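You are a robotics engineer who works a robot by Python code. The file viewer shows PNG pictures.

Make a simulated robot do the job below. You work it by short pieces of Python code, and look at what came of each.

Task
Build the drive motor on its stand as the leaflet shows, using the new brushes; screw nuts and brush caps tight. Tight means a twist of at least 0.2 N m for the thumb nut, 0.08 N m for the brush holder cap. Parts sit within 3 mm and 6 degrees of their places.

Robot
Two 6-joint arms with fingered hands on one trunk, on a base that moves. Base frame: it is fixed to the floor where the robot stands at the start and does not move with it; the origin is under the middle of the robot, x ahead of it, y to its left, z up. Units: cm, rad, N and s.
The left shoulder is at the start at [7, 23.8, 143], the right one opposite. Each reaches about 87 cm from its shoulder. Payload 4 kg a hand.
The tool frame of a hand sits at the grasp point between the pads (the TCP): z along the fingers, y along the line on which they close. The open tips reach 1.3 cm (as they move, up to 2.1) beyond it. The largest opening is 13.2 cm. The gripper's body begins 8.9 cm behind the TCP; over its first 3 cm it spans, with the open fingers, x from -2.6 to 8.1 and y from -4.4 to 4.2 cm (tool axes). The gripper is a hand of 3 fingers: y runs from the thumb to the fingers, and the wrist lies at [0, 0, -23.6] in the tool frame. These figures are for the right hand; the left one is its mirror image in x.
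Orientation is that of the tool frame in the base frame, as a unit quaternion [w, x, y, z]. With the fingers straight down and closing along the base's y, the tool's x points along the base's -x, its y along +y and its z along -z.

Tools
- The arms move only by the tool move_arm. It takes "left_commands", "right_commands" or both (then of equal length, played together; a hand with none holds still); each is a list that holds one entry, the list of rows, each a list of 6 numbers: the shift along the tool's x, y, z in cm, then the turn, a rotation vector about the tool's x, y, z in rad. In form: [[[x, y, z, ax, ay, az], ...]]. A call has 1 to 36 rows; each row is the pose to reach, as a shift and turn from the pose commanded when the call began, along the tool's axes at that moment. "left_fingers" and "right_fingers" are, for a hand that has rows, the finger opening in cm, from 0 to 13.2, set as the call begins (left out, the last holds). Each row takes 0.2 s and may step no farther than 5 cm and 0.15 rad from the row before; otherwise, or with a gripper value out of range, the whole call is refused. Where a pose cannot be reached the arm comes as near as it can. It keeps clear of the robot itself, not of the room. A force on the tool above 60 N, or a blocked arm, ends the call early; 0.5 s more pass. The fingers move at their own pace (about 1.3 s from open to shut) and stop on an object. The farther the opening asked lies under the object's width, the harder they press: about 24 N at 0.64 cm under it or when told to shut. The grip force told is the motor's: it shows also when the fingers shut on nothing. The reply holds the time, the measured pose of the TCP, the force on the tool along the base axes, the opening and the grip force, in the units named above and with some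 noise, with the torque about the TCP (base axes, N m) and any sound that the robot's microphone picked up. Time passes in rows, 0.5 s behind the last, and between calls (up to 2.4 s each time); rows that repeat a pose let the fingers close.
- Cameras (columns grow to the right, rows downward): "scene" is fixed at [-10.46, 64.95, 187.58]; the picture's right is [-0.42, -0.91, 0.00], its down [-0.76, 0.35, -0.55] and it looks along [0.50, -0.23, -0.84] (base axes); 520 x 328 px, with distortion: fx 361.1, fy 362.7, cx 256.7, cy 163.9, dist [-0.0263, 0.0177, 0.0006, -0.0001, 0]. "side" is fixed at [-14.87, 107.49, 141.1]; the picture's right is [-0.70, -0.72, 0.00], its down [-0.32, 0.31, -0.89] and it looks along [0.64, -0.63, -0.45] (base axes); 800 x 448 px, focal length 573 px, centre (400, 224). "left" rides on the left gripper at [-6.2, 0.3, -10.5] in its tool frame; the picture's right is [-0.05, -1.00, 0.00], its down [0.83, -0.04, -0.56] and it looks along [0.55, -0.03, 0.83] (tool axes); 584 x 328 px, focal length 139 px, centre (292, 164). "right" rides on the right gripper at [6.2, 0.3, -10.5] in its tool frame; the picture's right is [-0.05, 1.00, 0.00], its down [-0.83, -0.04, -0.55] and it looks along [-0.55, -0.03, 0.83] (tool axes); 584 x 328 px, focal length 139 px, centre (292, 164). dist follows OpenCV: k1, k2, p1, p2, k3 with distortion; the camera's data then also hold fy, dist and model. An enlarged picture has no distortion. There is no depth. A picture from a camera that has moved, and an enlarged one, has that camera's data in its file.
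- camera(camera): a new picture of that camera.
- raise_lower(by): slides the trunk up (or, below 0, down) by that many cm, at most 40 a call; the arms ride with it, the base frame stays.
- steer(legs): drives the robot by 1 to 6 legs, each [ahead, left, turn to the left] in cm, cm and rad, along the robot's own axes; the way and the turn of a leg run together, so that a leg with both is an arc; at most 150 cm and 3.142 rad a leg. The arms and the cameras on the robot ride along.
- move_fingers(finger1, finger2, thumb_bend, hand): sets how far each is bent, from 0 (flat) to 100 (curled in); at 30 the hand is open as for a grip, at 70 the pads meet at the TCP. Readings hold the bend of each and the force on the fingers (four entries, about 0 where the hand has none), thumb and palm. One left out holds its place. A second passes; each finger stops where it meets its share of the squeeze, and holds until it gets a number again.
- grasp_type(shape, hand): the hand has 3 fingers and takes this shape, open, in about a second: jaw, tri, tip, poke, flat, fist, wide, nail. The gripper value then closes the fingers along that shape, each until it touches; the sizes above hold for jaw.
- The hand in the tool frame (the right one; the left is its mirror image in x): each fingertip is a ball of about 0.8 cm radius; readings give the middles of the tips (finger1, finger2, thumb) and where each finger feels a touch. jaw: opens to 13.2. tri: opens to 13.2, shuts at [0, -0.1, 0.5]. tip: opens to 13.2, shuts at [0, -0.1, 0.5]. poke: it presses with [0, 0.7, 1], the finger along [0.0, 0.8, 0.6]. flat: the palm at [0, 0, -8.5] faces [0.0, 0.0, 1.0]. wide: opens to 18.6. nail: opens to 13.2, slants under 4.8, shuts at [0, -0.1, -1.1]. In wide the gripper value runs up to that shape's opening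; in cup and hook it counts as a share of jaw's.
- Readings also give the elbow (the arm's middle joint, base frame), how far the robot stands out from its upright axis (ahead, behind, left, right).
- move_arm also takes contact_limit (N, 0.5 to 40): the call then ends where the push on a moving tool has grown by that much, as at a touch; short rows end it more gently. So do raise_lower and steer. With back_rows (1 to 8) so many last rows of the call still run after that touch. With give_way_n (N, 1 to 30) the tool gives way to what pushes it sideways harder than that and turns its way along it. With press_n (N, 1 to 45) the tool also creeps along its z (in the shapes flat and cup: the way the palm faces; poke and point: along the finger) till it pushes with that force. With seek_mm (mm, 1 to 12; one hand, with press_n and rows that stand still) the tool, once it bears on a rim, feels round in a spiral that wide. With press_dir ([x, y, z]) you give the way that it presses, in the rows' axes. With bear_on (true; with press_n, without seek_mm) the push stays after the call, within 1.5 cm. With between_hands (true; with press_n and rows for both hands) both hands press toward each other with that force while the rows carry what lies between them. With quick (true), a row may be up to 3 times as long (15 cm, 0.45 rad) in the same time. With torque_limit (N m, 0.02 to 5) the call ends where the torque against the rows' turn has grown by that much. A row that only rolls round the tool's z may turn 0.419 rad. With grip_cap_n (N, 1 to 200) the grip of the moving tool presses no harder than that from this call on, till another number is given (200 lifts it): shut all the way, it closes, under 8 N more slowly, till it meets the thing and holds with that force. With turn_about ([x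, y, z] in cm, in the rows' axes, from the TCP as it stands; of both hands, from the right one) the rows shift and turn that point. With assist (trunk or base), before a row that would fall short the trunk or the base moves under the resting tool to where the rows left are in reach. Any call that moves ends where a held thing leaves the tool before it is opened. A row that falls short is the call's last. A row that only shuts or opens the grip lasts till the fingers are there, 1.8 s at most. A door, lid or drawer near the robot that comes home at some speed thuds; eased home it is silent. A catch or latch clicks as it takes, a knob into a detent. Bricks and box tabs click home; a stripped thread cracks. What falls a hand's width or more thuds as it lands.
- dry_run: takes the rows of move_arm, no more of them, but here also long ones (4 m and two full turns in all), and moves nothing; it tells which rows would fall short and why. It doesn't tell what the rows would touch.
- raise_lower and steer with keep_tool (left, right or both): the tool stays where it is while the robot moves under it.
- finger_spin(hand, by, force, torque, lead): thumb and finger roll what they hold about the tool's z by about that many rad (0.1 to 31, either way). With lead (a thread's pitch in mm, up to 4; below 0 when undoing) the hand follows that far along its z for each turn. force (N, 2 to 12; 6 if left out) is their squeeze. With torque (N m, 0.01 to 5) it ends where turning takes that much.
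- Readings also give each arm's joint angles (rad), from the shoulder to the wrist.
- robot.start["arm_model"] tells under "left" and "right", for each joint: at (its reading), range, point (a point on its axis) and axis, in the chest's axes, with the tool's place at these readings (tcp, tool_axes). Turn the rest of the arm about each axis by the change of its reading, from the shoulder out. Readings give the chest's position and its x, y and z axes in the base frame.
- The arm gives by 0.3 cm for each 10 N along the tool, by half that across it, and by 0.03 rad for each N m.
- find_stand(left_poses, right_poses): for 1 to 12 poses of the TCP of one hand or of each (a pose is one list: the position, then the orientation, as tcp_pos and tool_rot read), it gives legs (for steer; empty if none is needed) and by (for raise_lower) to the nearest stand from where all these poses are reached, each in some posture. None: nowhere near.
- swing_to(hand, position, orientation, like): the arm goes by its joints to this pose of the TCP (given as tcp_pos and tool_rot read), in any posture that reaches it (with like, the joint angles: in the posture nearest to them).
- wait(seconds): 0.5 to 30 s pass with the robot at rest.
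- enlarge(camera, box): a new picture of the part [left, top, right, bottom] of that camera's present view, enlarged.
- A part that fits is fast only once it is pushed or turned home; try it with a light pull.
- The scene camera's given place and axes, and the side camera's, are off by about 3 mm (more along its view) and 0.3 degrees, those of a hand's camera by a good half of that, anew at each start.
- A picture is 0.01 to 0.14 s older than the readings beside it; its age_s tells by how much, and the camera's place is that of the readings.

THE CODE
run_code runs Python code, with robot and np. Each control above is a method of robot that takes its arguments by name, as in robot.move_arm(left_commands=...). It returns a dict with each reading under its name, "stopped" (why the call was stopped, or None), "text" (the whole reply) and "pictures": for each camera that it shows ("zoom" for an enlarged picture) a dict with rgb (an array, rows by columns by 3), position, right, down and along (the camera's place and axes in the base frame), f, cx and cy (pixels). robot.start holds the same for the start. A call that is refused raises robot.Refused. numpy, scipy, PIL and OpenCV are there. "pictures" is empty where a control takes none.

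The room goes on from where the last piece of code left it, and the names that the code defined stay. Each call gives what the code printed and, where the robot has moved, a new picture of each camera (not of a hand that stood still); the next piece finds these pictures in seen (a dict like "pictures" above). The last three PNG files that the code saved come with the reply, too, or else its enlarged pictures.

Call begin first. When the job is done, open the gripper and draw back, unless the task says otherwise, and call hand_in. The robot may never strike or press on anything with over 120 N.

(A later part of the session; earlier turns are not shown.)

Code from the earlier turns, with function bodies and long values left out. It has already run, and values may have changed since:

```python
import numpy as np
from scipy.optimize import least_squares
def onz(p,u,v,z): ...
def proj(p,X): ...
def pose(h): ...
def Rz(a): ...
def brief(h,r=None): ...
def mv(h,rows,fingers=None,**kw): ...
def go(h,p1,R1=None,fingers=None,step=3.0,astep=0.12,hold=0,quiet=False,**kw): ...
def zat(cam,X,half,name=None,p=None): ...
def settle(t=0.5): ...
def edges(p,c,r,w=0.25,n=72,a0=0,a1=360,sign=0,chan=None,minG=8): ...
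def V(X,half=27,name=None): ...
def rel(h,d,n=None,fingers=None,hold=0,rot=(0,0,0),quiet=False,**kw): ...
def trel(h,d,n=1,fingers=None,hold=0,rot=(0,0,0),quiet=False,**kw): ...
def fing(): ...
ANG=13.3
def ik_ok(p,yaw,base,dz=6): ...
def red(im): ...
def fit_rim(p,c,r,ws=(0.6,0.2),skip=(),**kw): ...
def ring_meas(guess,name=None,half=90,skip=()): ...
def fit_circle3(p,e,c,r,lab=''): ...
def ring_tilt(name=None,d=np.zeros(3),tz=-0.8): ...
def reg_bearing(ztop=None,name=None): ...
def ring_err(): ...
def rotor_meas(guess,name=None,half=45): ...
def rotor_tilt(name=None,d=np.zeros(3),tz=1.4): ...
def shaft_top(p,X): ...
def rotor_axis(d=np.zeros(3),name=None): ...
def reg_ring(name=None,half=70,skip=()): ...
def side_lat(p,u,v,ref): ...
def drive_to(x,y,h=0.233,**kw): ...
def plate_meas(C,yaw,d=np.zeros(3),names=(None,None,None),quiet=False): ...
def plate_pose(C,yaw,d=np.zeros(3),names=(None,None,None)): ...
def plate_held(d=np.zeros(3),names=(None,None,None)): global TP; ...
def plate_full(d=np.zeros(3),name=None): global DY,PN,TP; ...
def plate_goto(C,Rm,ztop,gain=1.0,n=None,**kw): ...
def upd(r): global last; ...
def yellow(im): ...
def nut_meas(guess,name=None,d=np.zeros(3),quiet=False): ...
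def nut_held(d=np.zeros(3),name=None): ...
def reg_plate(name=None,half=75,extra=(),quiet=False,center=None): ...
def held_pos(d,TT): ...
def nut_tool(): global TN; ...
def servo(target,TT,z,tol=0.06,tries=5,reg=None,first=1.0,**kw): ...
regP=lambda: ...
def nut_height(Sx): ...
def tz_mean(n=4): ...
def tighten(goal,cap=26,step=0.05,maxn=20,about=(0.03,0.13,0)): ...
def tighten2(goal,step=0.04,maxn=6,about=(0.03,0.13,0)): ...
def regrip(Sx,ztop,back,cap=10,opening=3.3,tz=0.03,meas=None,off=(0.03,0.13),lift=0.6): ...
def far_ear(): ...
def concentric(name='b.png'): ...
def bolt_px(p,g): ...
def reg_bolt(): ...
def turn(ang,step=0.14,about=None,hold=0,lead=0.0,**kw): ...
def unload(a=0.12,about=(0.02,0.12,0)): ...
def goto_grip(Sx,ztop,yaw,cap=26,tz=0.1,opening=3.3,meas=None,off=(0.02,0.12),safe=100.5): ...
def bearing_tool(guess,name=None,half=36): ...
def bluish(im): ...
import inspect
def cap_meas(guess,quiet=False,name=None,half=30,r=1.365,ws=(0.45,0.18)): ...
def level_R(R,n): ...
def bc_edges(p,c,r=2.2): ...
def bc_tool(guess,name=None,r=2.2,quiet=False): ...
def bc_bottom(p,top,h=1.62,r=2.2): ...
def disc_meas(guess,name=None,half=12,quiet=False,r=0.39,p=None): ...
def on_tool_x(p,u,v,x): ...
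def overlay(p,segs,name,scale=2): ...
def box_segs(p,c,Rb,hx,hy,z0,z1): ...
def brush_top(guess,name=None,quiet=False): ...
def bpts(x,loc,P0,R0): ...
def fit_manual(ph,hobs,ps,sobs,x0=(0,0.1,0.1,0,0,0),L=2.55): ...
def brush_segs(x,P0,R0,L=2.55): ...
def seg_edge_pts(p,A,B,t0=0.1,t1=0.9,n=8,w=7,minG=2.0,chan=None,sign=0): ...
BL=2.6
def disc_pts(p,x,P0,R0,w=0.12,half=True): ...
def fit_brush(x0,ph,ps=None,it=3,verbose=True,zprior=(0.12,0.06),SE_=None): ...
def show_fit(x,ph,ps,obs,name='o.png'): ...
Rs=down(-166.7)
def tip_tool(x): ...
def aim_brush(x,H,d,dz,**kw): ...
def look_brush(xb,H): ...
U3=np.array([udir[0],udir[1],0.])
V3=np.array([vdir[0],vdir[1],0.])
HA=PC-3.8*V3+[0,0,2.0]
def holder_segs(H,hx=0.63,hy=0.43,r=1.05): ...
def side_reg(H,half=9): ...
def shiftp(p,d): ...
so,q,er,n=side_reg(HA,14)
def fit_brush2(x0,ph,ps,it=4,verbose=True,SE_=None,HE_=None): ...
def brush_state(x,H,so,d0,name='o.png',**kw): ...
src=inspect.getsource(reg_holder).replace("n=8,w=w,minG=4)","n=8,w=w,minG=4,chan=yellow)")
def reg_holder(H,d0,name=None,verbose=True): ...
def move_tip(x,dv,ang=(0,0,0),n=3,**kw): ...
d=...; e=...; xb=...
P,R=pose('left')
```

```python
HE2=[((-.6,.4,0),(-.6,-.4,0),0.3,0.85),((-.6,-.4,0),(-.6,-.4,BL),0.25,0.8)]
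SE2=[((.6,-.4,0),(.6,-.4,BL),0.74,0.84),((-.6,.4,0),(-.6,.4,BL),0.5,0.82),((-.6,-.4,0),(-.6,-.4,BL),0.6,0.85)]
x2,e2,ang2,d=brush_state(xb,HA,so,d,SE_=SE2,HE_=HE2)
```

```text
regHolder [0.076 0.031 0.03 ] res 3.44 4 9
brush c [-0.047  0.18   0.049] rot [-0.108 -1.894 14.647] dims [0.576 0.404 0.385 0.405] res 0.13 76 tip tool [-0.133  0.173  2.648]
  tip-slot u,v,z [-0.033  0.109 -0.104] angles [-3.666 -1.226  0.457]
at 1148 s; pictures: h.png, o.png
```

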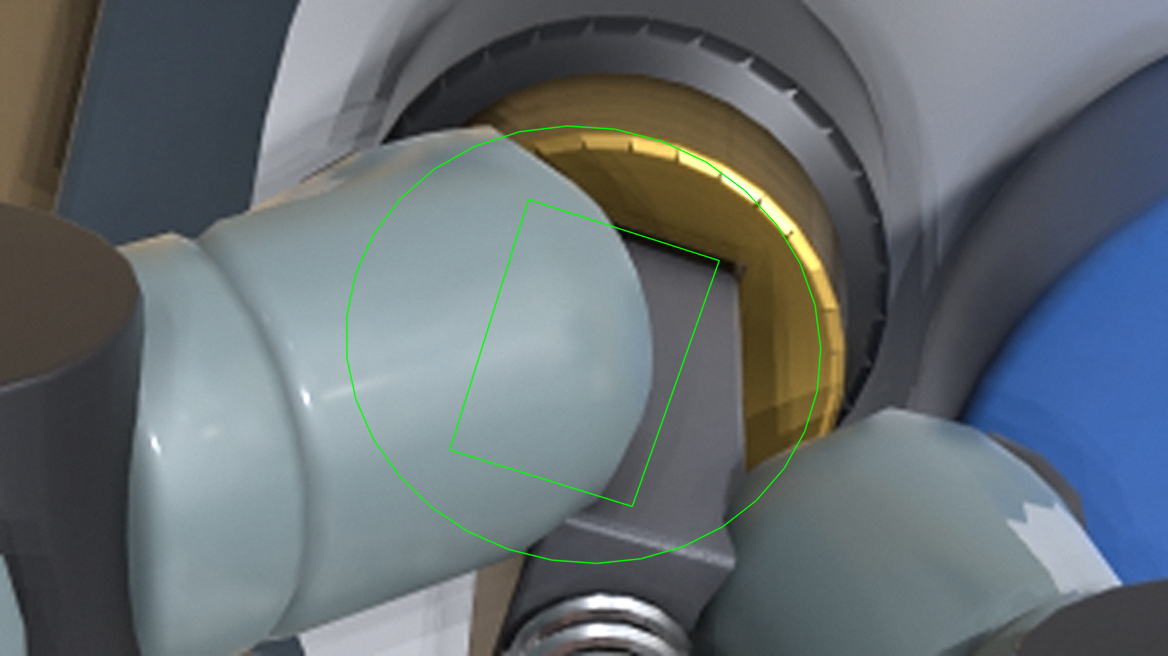

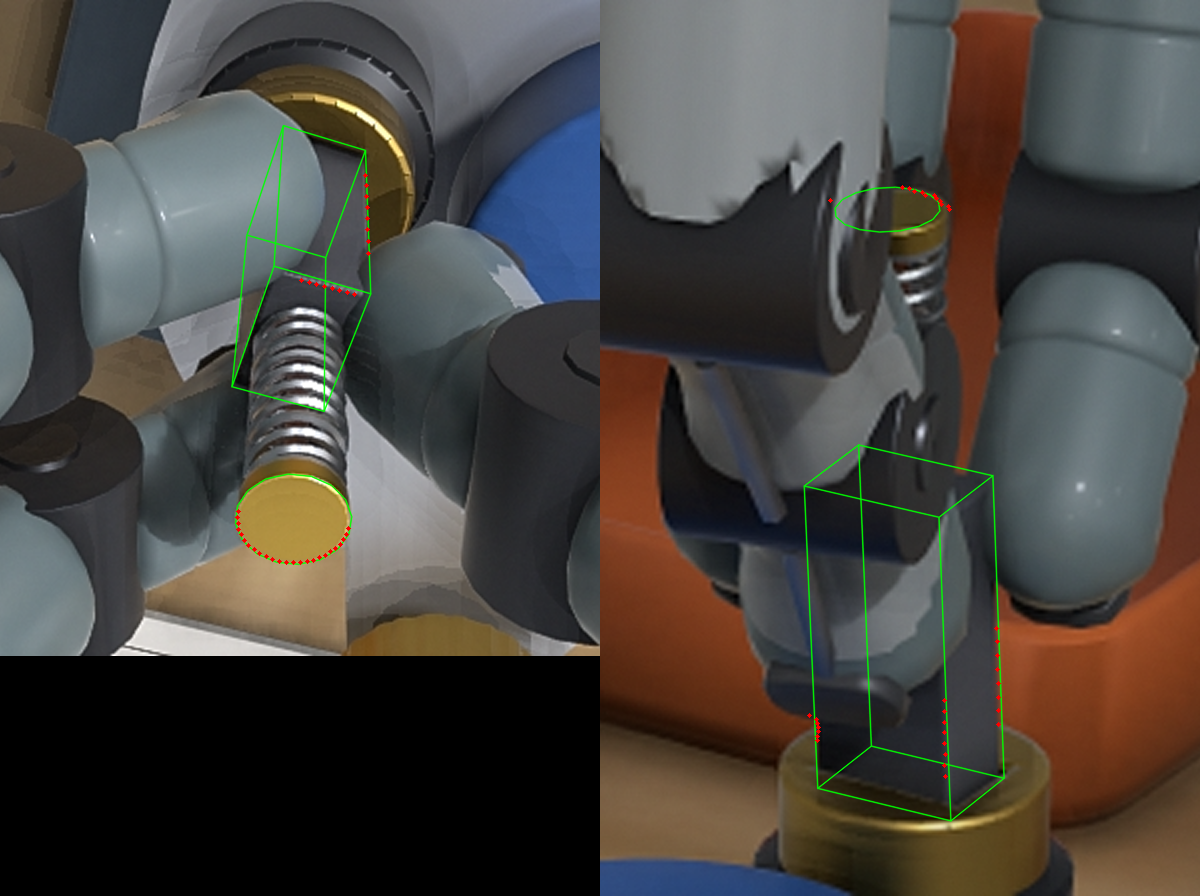

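```python
r=move_tip(x2,[0,0,-0.25],(3.0,0.7,0),n=5,contact_limit=2.5); brief('left'); fing()
r=move_tip(x2,[0,0,-0.65],n=6,contact_limit=2.5); brief('left'); settle(); fing()
P,R=pose('left'); p=V(P+R@[0,0.1,0.6],24,'a.png'); z=zat('side',HA+[0,0,1.5],16,'s.png')
```

```text
left t 1149.3 p [50.49 38.82 99.78] yaw -152.6 z [ 0.027 -0.008 -1.   ] F [-0.3, -1.2, -0.6] T [0.02, 0.01, -0.02] w 0.0 g 4.3 stop None
   tips [[-1.23, 0.9, 0.55], [1.21, 0.64, 0.47], [0.03, -0.92, 0.37]] ff [4.5, 1.5, 0.1, 0.0, 3.8, 0.0] w 0.0 g 4.3
left t 1150.8 p [50.5  38.82 99.12] yaw -152.6 z [ 0.027 -0.008 -1.   ] F [-0.5, -1.1, 0.5] T [-0.02, 0.02, -0.03] w 0.0 g 4.0 stop None
   tips [[-1.21, 0.98, 0.51], [1.21, 0.64, 0.47], [0.03, -0.92, 0.37]] ff [4.0, 1.8, 0.0, 0.0, 3.5, 0.0] w 0.0 g 4.2
at 1151 s; pictures: scene, left, side, a.png, s.png
```

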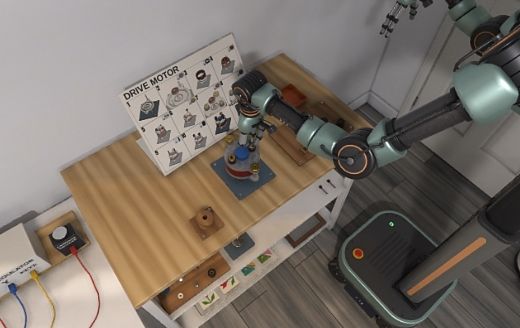

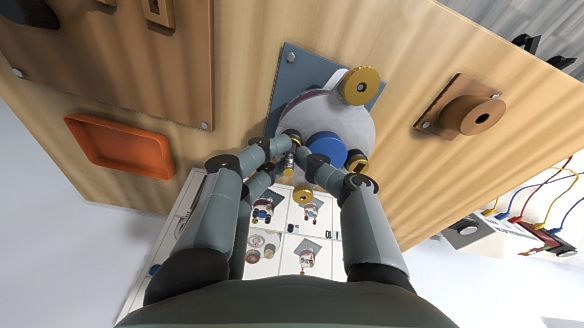

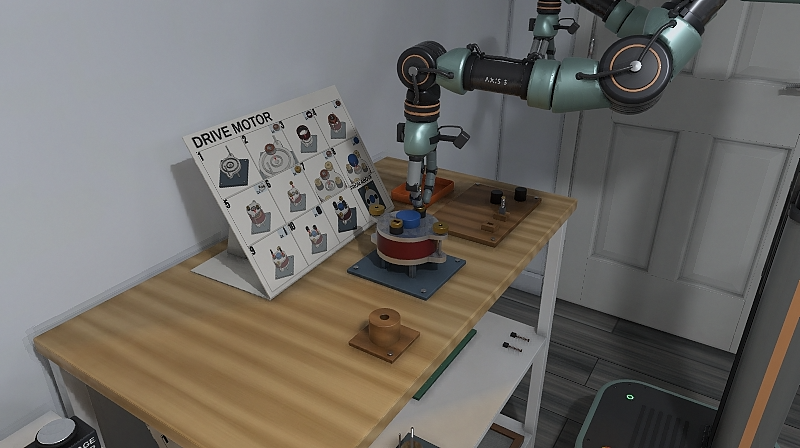

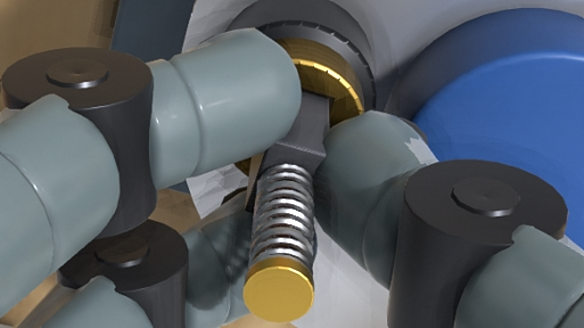

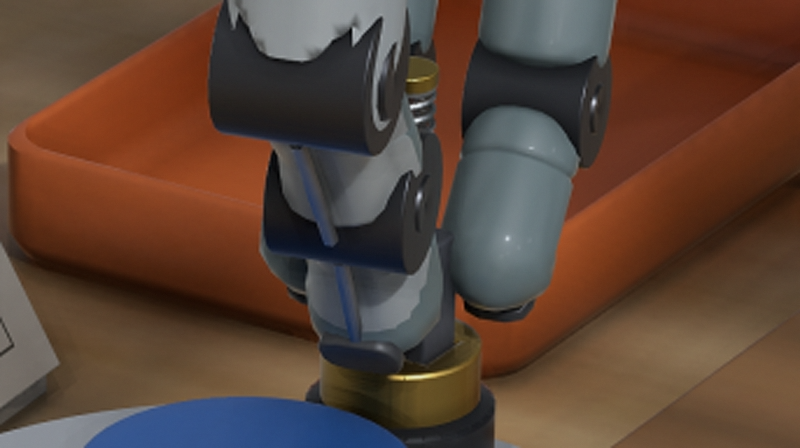

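```python
trel('left',[0,0,0],1,fingers=2.4,hold=5); settle()
z=zat('side',HA+[0,0,1.0],16,'s0.png')
rel('left',[0,0,3.5],n=5); settle()
z=zat('side',HA+[0,0,0.5],16,'s.png'); p=V(HA,24,'a.png')
```

```text
left t 1153.4 p [50.5  38.83 99.13] yaw -152.6 z [ 0.027 -0.008 -1.   ] F [0.6, -0.3, 0.6] T [0.01, 0.01, -0.01] w 2.24 g 0.0 stop None
left t 1155.3 p [ 50.39  38.88 102.61] yaw -152.7 z [ 0.028 -0.006 -1.   ] F [0.4, -0.9, 0.1] T [0.02, 0.0, 0.01] w 2.24 g 0.0 stop None
at 1156 s; pictures: scene, left, side, s0.png, s.png, a.png
```

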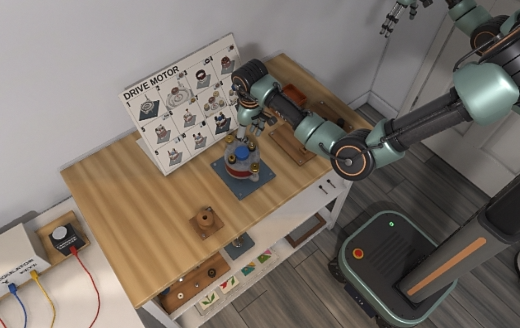

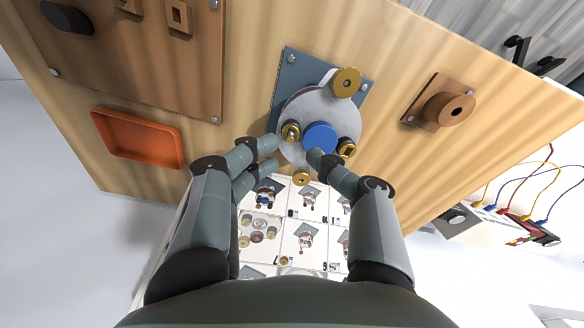

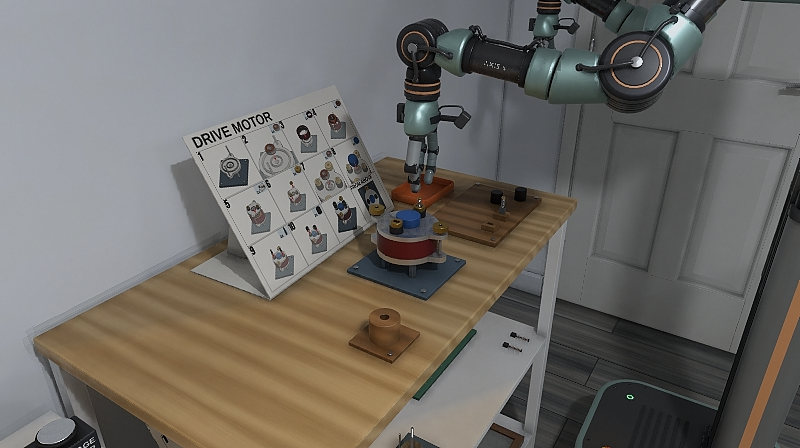

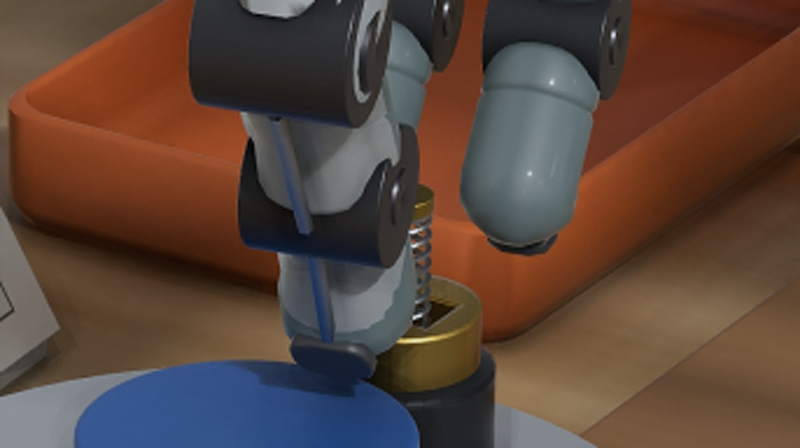

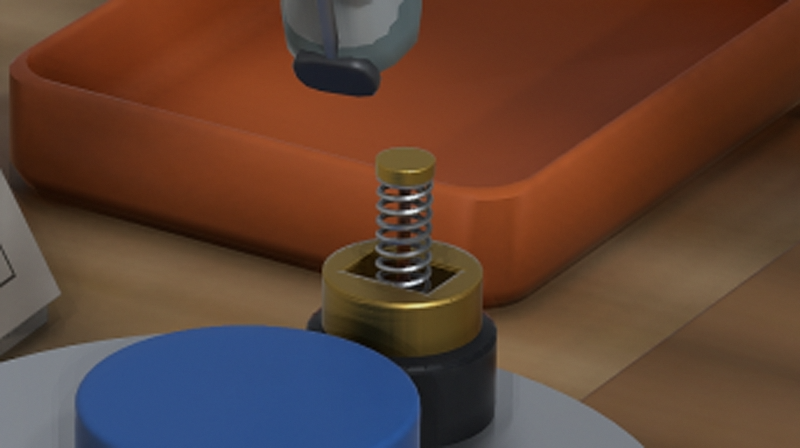

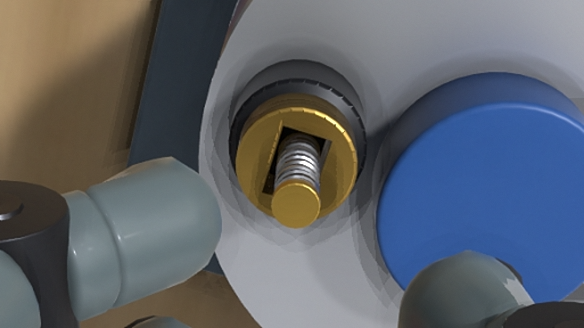

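```python
go('left',[49.08,14.4,102.0],Rs,step=2.0,quiet=True)
go('left',[49.08,14.4,96.0],Rs,step=2.0); settle()
t,X1,p,f=disc_meas([49.08,14.4,92.35],'a.png')
go('left',np.array([X1[0],X1[1],92.6])-Rs@[0,0.12,0],Rs,step=1.5); settle()
t,X,p=brush_top(X1,'b.png')
want=np.array([0.04,0.11,-2.22])
trel('left',t-want,6,contact_limit=3); settle()
for i in range(5):
    t,X,p=brush_top([X[0],X[1],92.33]); e=t-want; print(e)
    if abs(e[0])<0.06 and abs(e[1])<0.08 and abs(e[2])<0.07: break
    trel('left',e*(0.9 if i==0 else 0.7),2,quiet=True,contact_limit=3); settle()
p=V(X-[0,0,2.0],32); overlay(p,box_segs(p,t+[0,0,2.28],np.eye(3),0.6,0.4,0,1.45),'o.png')
z=zat('side',X-[0,0,2.3],16,'s.png')
```

```text
left t 1160.5 p [48.92 14.35 95.75] yaw -166.9 z [ 0.  0. -1.] F [0.4, -0.7, 0.8] T [-0.01, 0.03, 0.01] w 2.24 g 0.1 stop None
disc [49.01  14.419  0.389] er 0.0012 94 tool [ 0.014 -0.099  3.513]
left t 1161.9 p [49.2  14.62 92.86] yaw -166.9 z [ 0.  0. -1.] F [0.3, 1.3, 0.0] T [0.0, -0.03, 0.01] w 2.24 g 0.1 stop None
disc at z [-0.162  0.084  0.576] r 0.3913 bysize [0.007 0.078 0.879] [49.232 14.508 92.047]
left t 1164.0 p [48.83 14.59 89.9 ] yaw -166.9 z [ 0.  0. -1.] F [0.7, 0.5, 0.7] T [-0.02, -0.02, 0.02] w 2.24 g 0.1 stop None
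disc at z [ 0.1    0.108 -2.306] r 0.4046 bysize [ 0.059  0.109 -2.358] [48.906 14.477 92.383]
[ 0.06  -0.002 -0.086]
disc at z [ 0.054  0.168 -2.339] r 0.4044 bysize [ 0.017  0.169 -2.387] [49.012 14.456 92.378]
[ 0.014  0.058 -0.119]
disc at z [-0.004  0.091 -2.234] r 0.4055 bysize [-0.058  0.093 -2.306] [48.975 14.461 92.402]
[-0.044 -0.019 -0.014]
at 1167 s; pictures: scene, left, side, b.png, o.png, s.png
```

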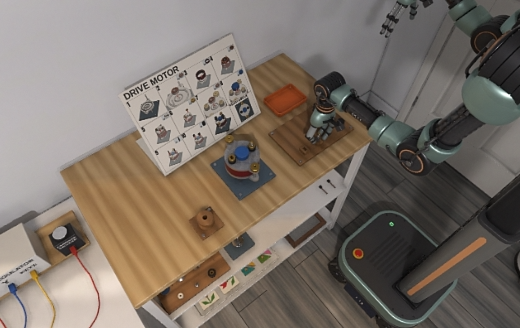

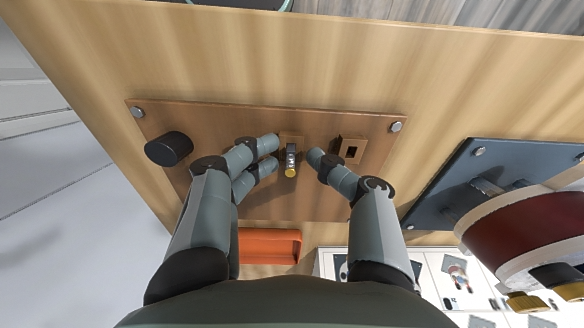

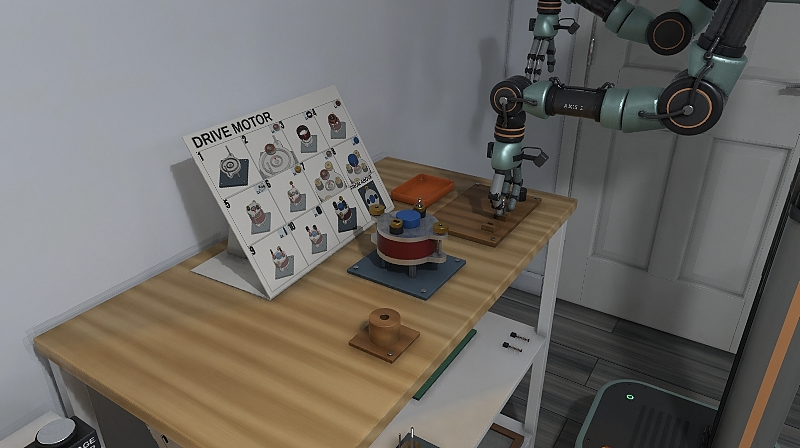

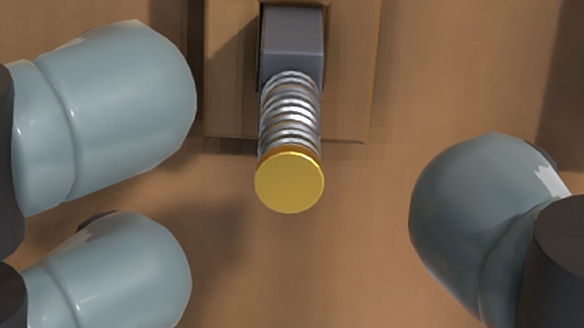

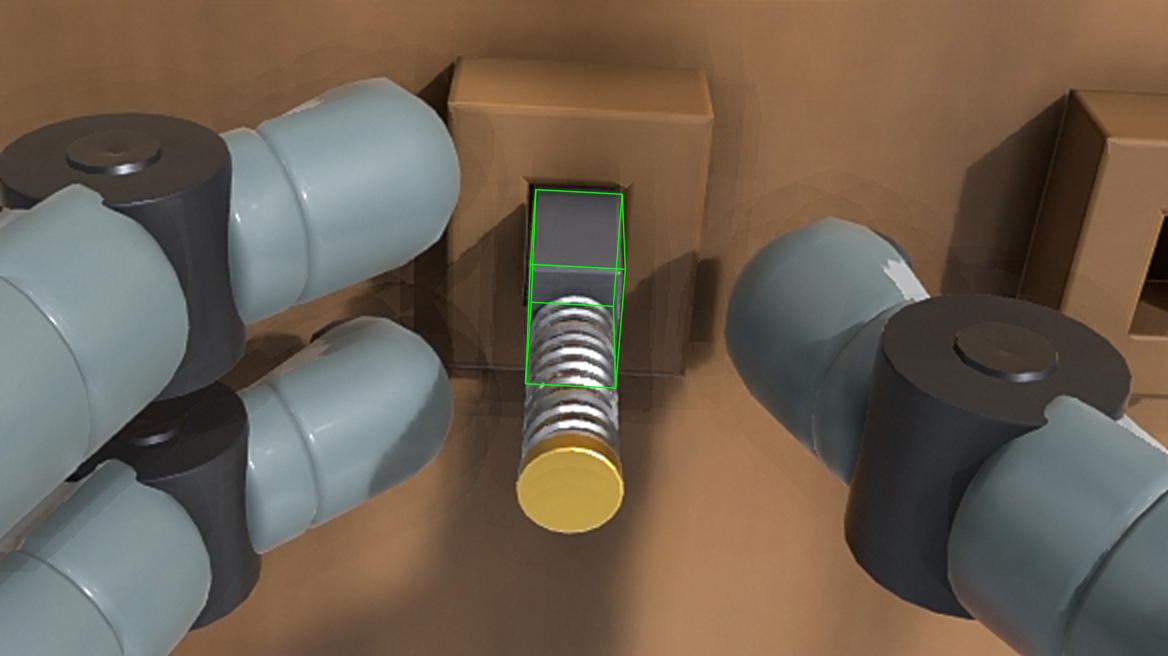

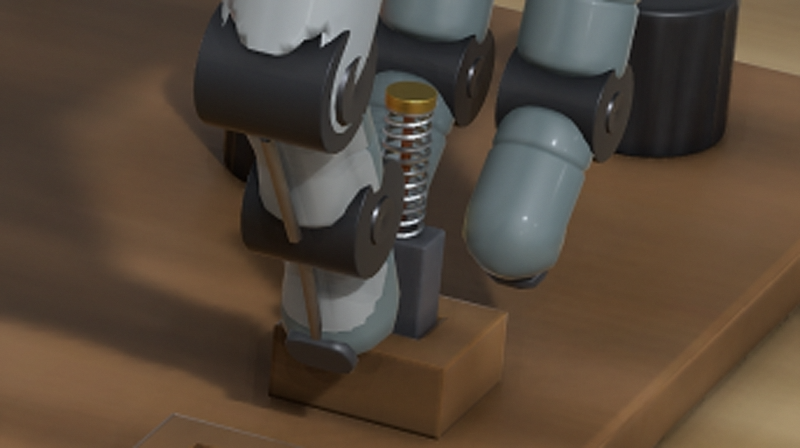

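```python
for i in range(4):
    trel('left',[e[0]-0.02,0,0],2,quiet=True,contact_limit=3); settle()
    t,X,p=brush_top([X[0],X[1],92.33]); e=t-want; print(e)
    if -0.02<e[0]<0.08 and abs(e[1])<0.1 and abs(e[2])<0.09: break
trel('left',[0,0,0],1,fingers=0,hold=9,grip_cap_n=6); settle(); fing()
rel('left',[0,0,0.7],n=4,contact_limit=3); settle(1.0); fing()
P,R=pose('left'); t,X,p=brush_top(P+R@[0,0.15,-2.24])
p=V(P+R@[0,0.1,0],26,'a.png'); z=zat('side',X-[0,0,2.6],16,'s.png')
```

```text
disc at z [ 0.004  0.086 -2.239] r 0.4045 bysize [-0.036  0.087 -2.291] [48.986 14.466 92.382]
[-0.036 -0.024 -0.019]
disc at z [ 0.043  0.067 -2.239] r 0.4041 bysize [ 0.01   0.068 -2.283] [48.995 14.465 92.374]
[ 0.003 -0.043 -0.019]
left t 1171.7 p [48.87 14.61 90.12] yaw -166.9 z [ 0.  0. -1.] F [0.1, 0.4, 0.2] T [0.0, 0.01, -0.04] w 0.01 g 4.4 stop None
   tips [[-1.28, 0.43, 0.55], [1.21, 0.86, 0.63], [0.04, -0.92, 0.41]] ff [1.6, 5.1, 0.0, 0.0, 4.7, 0.0] w 0.01 g 4.3
left t 1173.5 p [48.9  14.54 90.84] yaw -166.9 z [ 0.  0. -1.] F [-0.1, -0.7, -0.7] T [0.01, -0.02, -0.03] w 0.01 g 4.1 stop None
   tips [[-1.28, 0.43, 0.55], [1.21, 0.86, 0.63], [0.04, -0.92, 0.41]] ff [1.8, 5.1, 0.0, 0.1, 4.2, 0.0] w 0.01 g 4.2
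disc at z [ 0.072  0.167 -2.187] r 0.3979 bysize [ 0.138  0.166 -2.101] [49.12  14.383 92.974]
at 1175 s; pictures: scene, left, side, a.png, s.png
```

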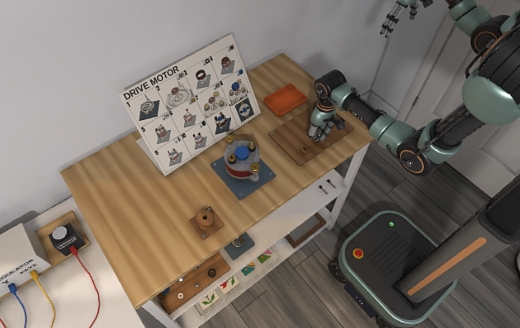

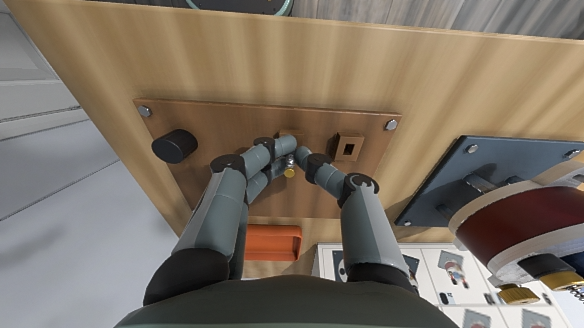

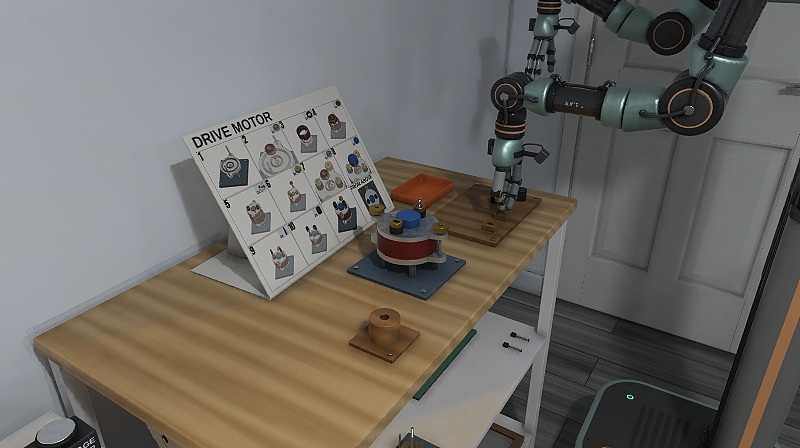

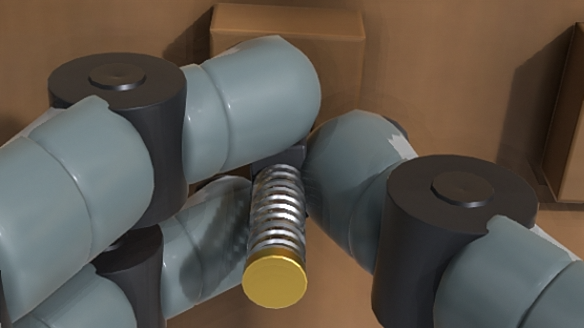

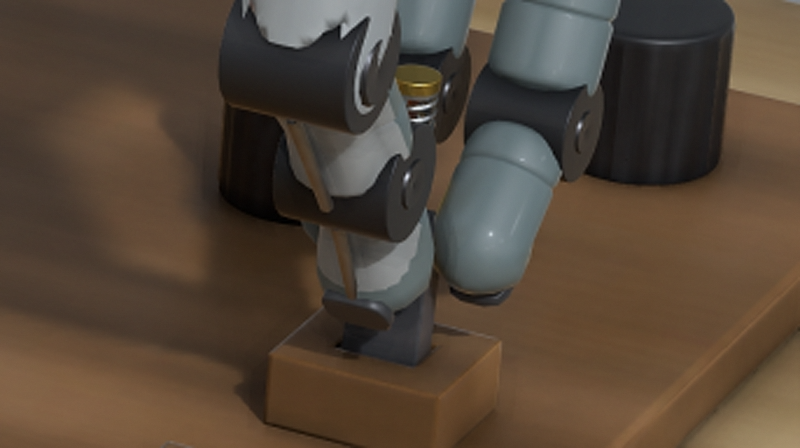

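```python
rel('left',[0,0,-0.68],n=5,contact_limit=2.5); settle()
trel('left',[0,0,0],1,fingers=2.0,hold=5); settle()
want=np.array([-0.02,0.12,-2.22])
for i in range(6):
    t,X,p=brush_top([48.99,14.46,92.33]); e=t-want; print(e)
    if abs(e[0])<0.03 and abs(e[1])<0.1 and abs(e[2])<0.09: break
    trel('left',e*0.9,2,quiet=True,contact_limit=3); settle()
p=V(X-[0,0,2.0],32); overlay(p,box_segs(p,t+[0,0,2.28],np.eye(3),0.6,0.4,0,1.45),'o.png')
```

```text
left t 1175.8 p [48.97 14.49 90.15] yaw -166.9 z [ 0.  0. -1.] F [0.4, -0.6, 1.3] T [-0.04, 0.0, 0.02] w 0.01 g 4.2 stop None
left t 1178.4 p [48.97 14.53 90.12] yaw -166.9 z [ 0.  0. -1.] F [-0.2, -0.3, 0.0] T [0.0, -0.01, -0.02] w 1.97 g 0.1 stop None
disc at z [-0.088  0.193 -2.204] r 0.4026 bysize [-0.097  0.193 -2.217] [48.945 14.33  92.343]
[-0.068  0.073  0.016]
disc at z [ 0.124  0.09  -2.114] r 0.4065 bysize [ 0.054  0.093 -2.206] [48.984 14.365 92.422]
[ 0.144 -0.03   0.106]
disc at z [ 0.082  0.061 -2.177] r 0.4079 bysize [-0.01   0.065 -2.296] [48.958 14.395 92.45 ]
[ 0.102 -0.059  0.043]
disc at z [-0.045  0.071 -2.295] r 0.4063 bysize [-0.111  0.073 -2.381] [48.948 14.424 92.417]
[-0.025 -0.049 -0.075]
at 1183 s; pictures: scene, left, side, o.png
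```

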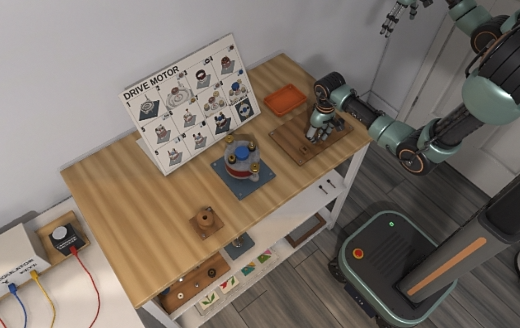

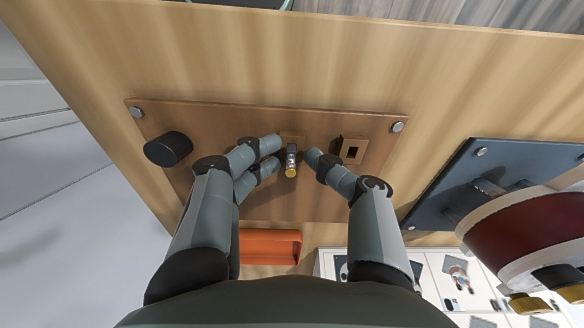

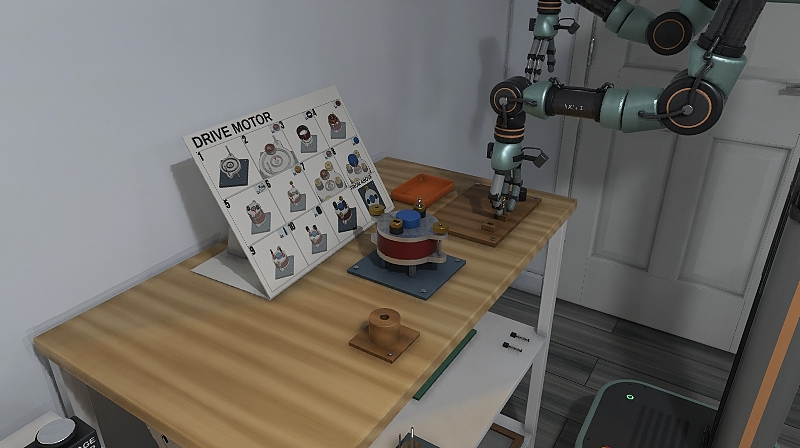

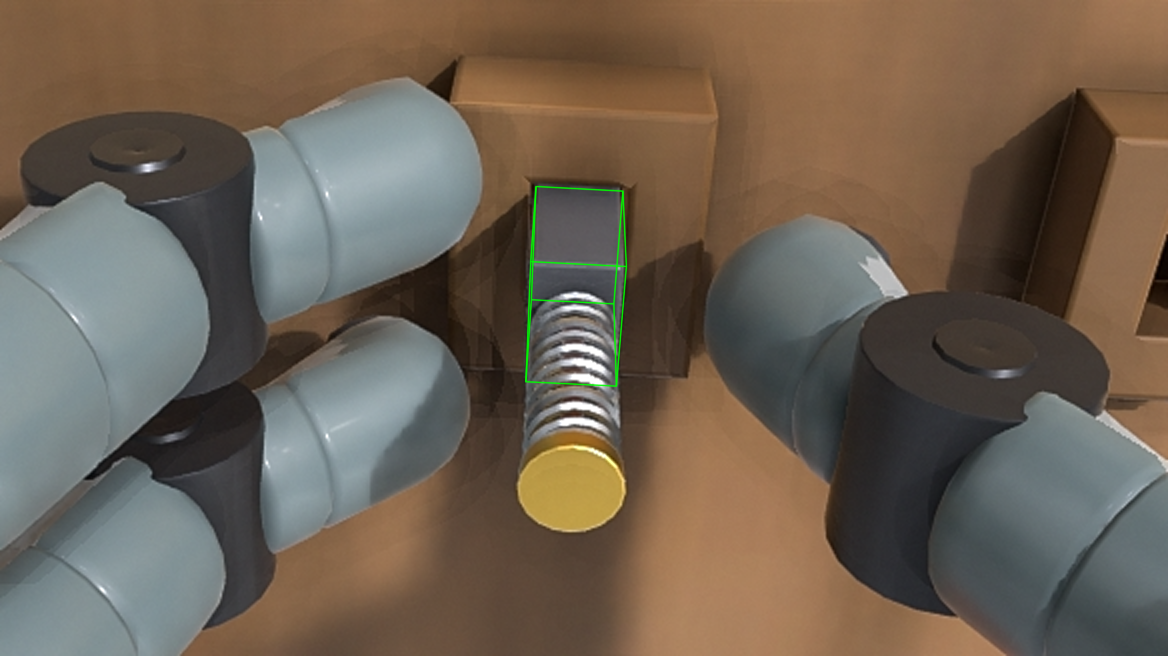

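```python
for i in range(5):
    trel('left',e*0.9,2,quiet=True,contact_limit=3); settle()
    t,X,p=brush_top([48.99,14.46,92.36]); e=t-want; print(e)
    if -0.07<e[0]<0.01 and abs(e[1])<0.1 and abs(e[2])<0.08: break
trel('left',[0,0,0],1,fingers=0,hold=9,grip_cap_n=6); settle(); fing()
rel('left',[0,0,0.7],n=4,contact_limit=3); settle(1.0); fing()
P,R=pose('left'); t,X,p=brush_top(P+R@[0,0.15,-2.24])
p=V(P+R@[0,0.1,0],26,'a.png'); z=zat('side',X-[0,0,2.6],16,'s.png')
```

```text
disc at z [-0.105  0.135 -2.25 ] r 0.4036 bysize [-0.129  0.136 -2.282] [48.965 14.428 92.393]
[-0.085  0.015 -0.03 ]
disc at z [ 0.109  0.157 -2.167] r 0.4067 bysize [ 0.035  0.159 -2.263] [48.937 14.411 92.456]
[0.129 0.037 0.053]
disc at z [-0.09   0.082 -2.189] r 0.4053 bysize [-0.14   0.083 -2.257] [48.893 14.503 92.428]
[-0.07  -0.038  0.031]
left t 1189.3 p [48.98 14.7  90.06] yaw -166.9 z [ 0.  0. -1.] F [0.2, 0.7, 0.5] T [-0.03, 0.02, -0.01] w 0.01 g 4.1 stop None
   tips [[-1.15, 0.47, 0.57], [1.21, 0.97, 0.55], [-0.04, -0.92, 0.39]] ff [1.6, 3.6, 0.0, 0.0, 3.5, 0.1] w 0.01 g 3.9
left t 1191.0 p [49.01 14.55 90.82] yaw -166.9 z [ 0.  0. -1.] F [0.4, 0.0, -1.9] T [-0.03, -0.04, 0.01] w 0.01 g 4.8 stop None
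   tips [[-1.18, 0.5, 0.59], [1.21, 0.97, 0.55], [-0.04, -0.92, 0.39]] ff [1.8, 3.9, 0.0, 0.0, 3.1, 0.0] w 0.01 g 4.4
disc at z [ 0.164  0.254 -2.219] r 0.4006 bysize [ 0.186  0.254 -2.19 ] [49.335 14.306 93.032]
at 1192 s; pictures: scene, left, side, a.png, s.png
```

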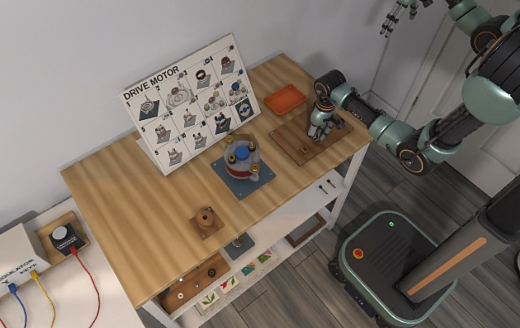

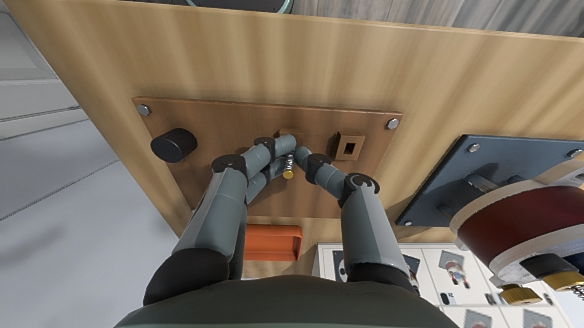

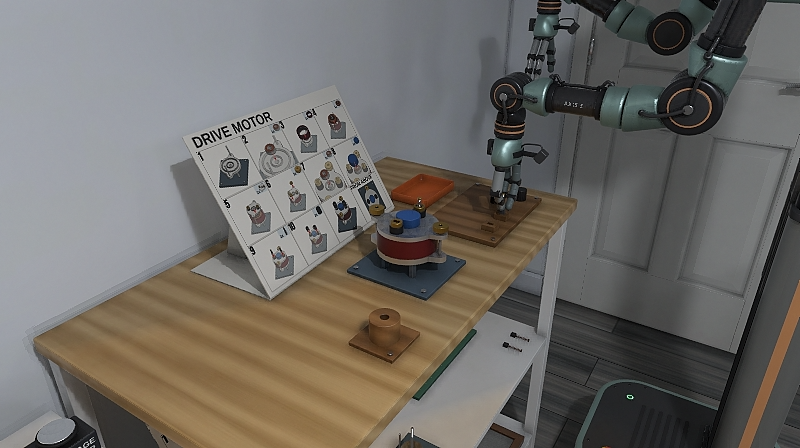

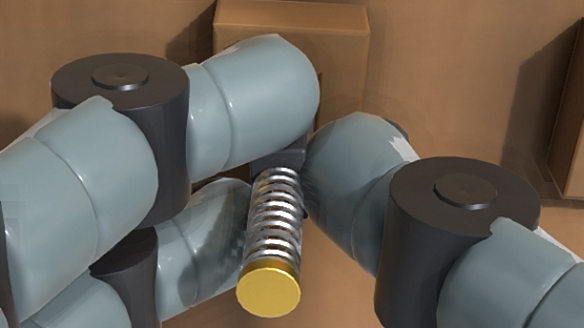

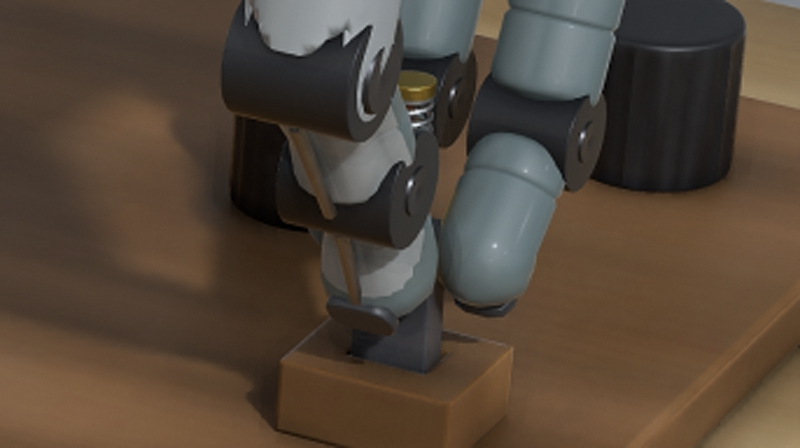

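```python
rel('left',[0,0,-0.72],n=5,contact_limit=2.5); settle()
trel('left',[0,0,0],1,fingers=2.0,hold=5); settle()
trel('left',[0,0,0],3,rot=(0,0,np.radians(-11))); settle()
want=np.array([-0.08,0.15,-2.2])
for i in range(7):
    t,X,p=brush_top([48.97,14.44,92.38]); e=t-want; print(e)
    if abs(e[0])<0.06 and abs(e[1])<0.1 and abs(e[2])<0.09: break
    trel('left',e*0.7,2,quiet=True,contact_limit=3); settle()
p=V(X-[0,0,2.0],32); overlay(p,box_segs(p,t+[0,0,2.28],Rz(np.radians(11)),0.6,0.4,0,1.45),'o.png')
```

```text
left t 1193.5 p [49.09 14.5  90.15] yaw -166.9 z [ 0.  0. -1.] F [-0.9, 0.7, 1.3] T [0.0, 0.02, -0.05] w 0.12 g 4.8 stop None
left t 1196.1 p [49.12 14.54 90.11] yaw -166.9 z [ 0.  0. -1.] F [-0.2, -0.3, 0.5] T [-0.02, 0.0, 0.0] w 1.99 g 0.0 stop None
left t 1197.6 p [49.1  14.7  89.89] yaw -155.6 z [-0.002 -0.002 -1.   ] F [0.5, 1.0, -0.3] T [0.02, -0.01, 0.0] w 1.99 g 0.0 stop None
disc at z [-0.248  0.03  -2.366] r 0.3943 bysize [-0.129  0.025 -2.206] [49.065 14.556 92.22 ]
[-0.168 -0.12  -0.166]
disc at z [-0.125  0.117 -2.408] r 0.3924 bysize [ 0.025  0.112 -2.211] [49.023 14.461 92.182]
[-0.045 -0.033 -0.208]
disc at z [-0.061  0.151 -2.082] r 0.3957 bysize [ 0.039  0.148 -1.948] [49.025 14.443 92.245]
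[0.019 0.001 0.118]
disc at z [-0.136  0.196 -2.213] r 0.3944 bysize [-0.017  0.194 -2.054] [49.001 14.373 92.22 ]
[-0.056  0.046 -0.013]
at 1202 s; pictures: scene, left, side, o.png
```

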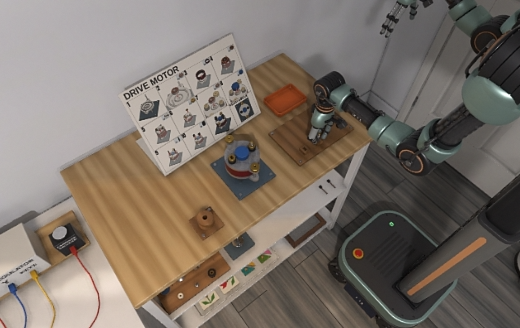

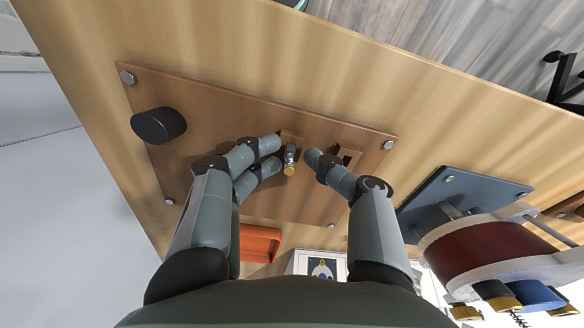

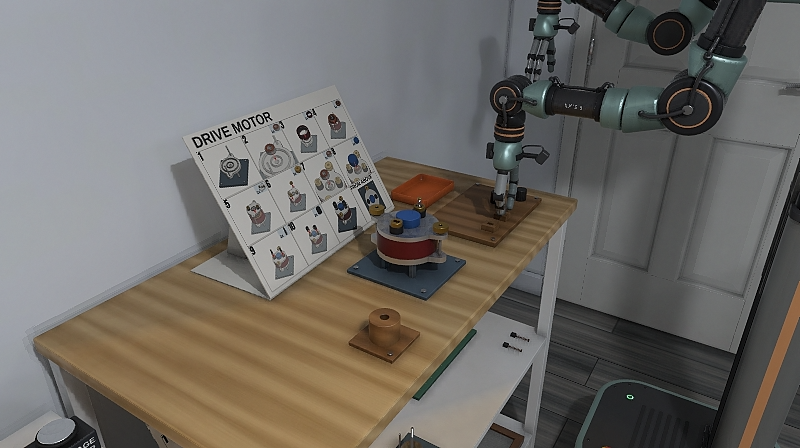

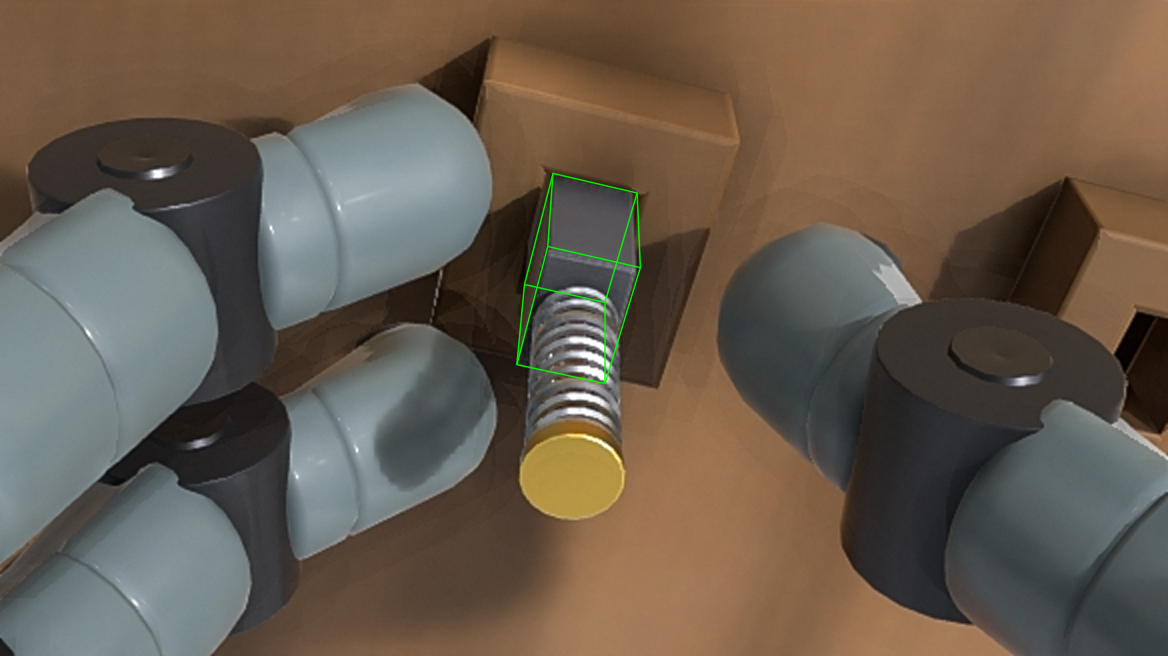

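```python
trel('left',[0,0,0],1,fingers=0,hold=9,grip_cap_n=6); settle(); fing()
rel('left',[0,0,0.7],n=4,contact_limit=3); settle(1.0); fing()
P,R=pose('left'); t,X,p=brush_top(P+R@[0,0.15,-2.24])
p=V(P+R@[0,0.1,0],26,'a.png'); z=zat('side',X-[0,0,2.6],16,'s.png')
```

```text
left t 1204.8 p [48.95 14.63 90.16] yaw -155.8 z [-0.003 -0.005 -1.   ] F [-0.2, 0.4, 0.1] T [0.0, -0.01, 0.01] w 0.02 g 5.8 stop None
   tips [[-1.28, 0.76, 0.63], [1.26, 0.67, 0.54], [-0.07, -0.91, 0.41]] ff [4.9, 1.6, 0.0, 0.0, 4.2, 0.1] w 0.01 g 6.6
left t 1206.5 p [48.95 14.5  90.8 ] yaw -155.8 z [-0.002 -0.002 -1.   ] F [-0.3, 0.2, 0.0] T [0.02, -0.05, 0.01] w 0.0 g 6.4 stop None
   tips [[-1.28, 0.76, 0.63], [1.26, 0.67, 0.54], [-0.07, -0.91, 0.41]] ff [4.7, 1.6, 0.0, 0.0, 4.4, 0.1] w 0.0 g 6.2
disc at z [-0.138  0.097 -2.18 ] r 0.3874 bysize [ 0.095  0.088 -1.865] [49.15  14.509 92.725]
at 1208 s; pictures: scene, left, side, a.png, s.png
```

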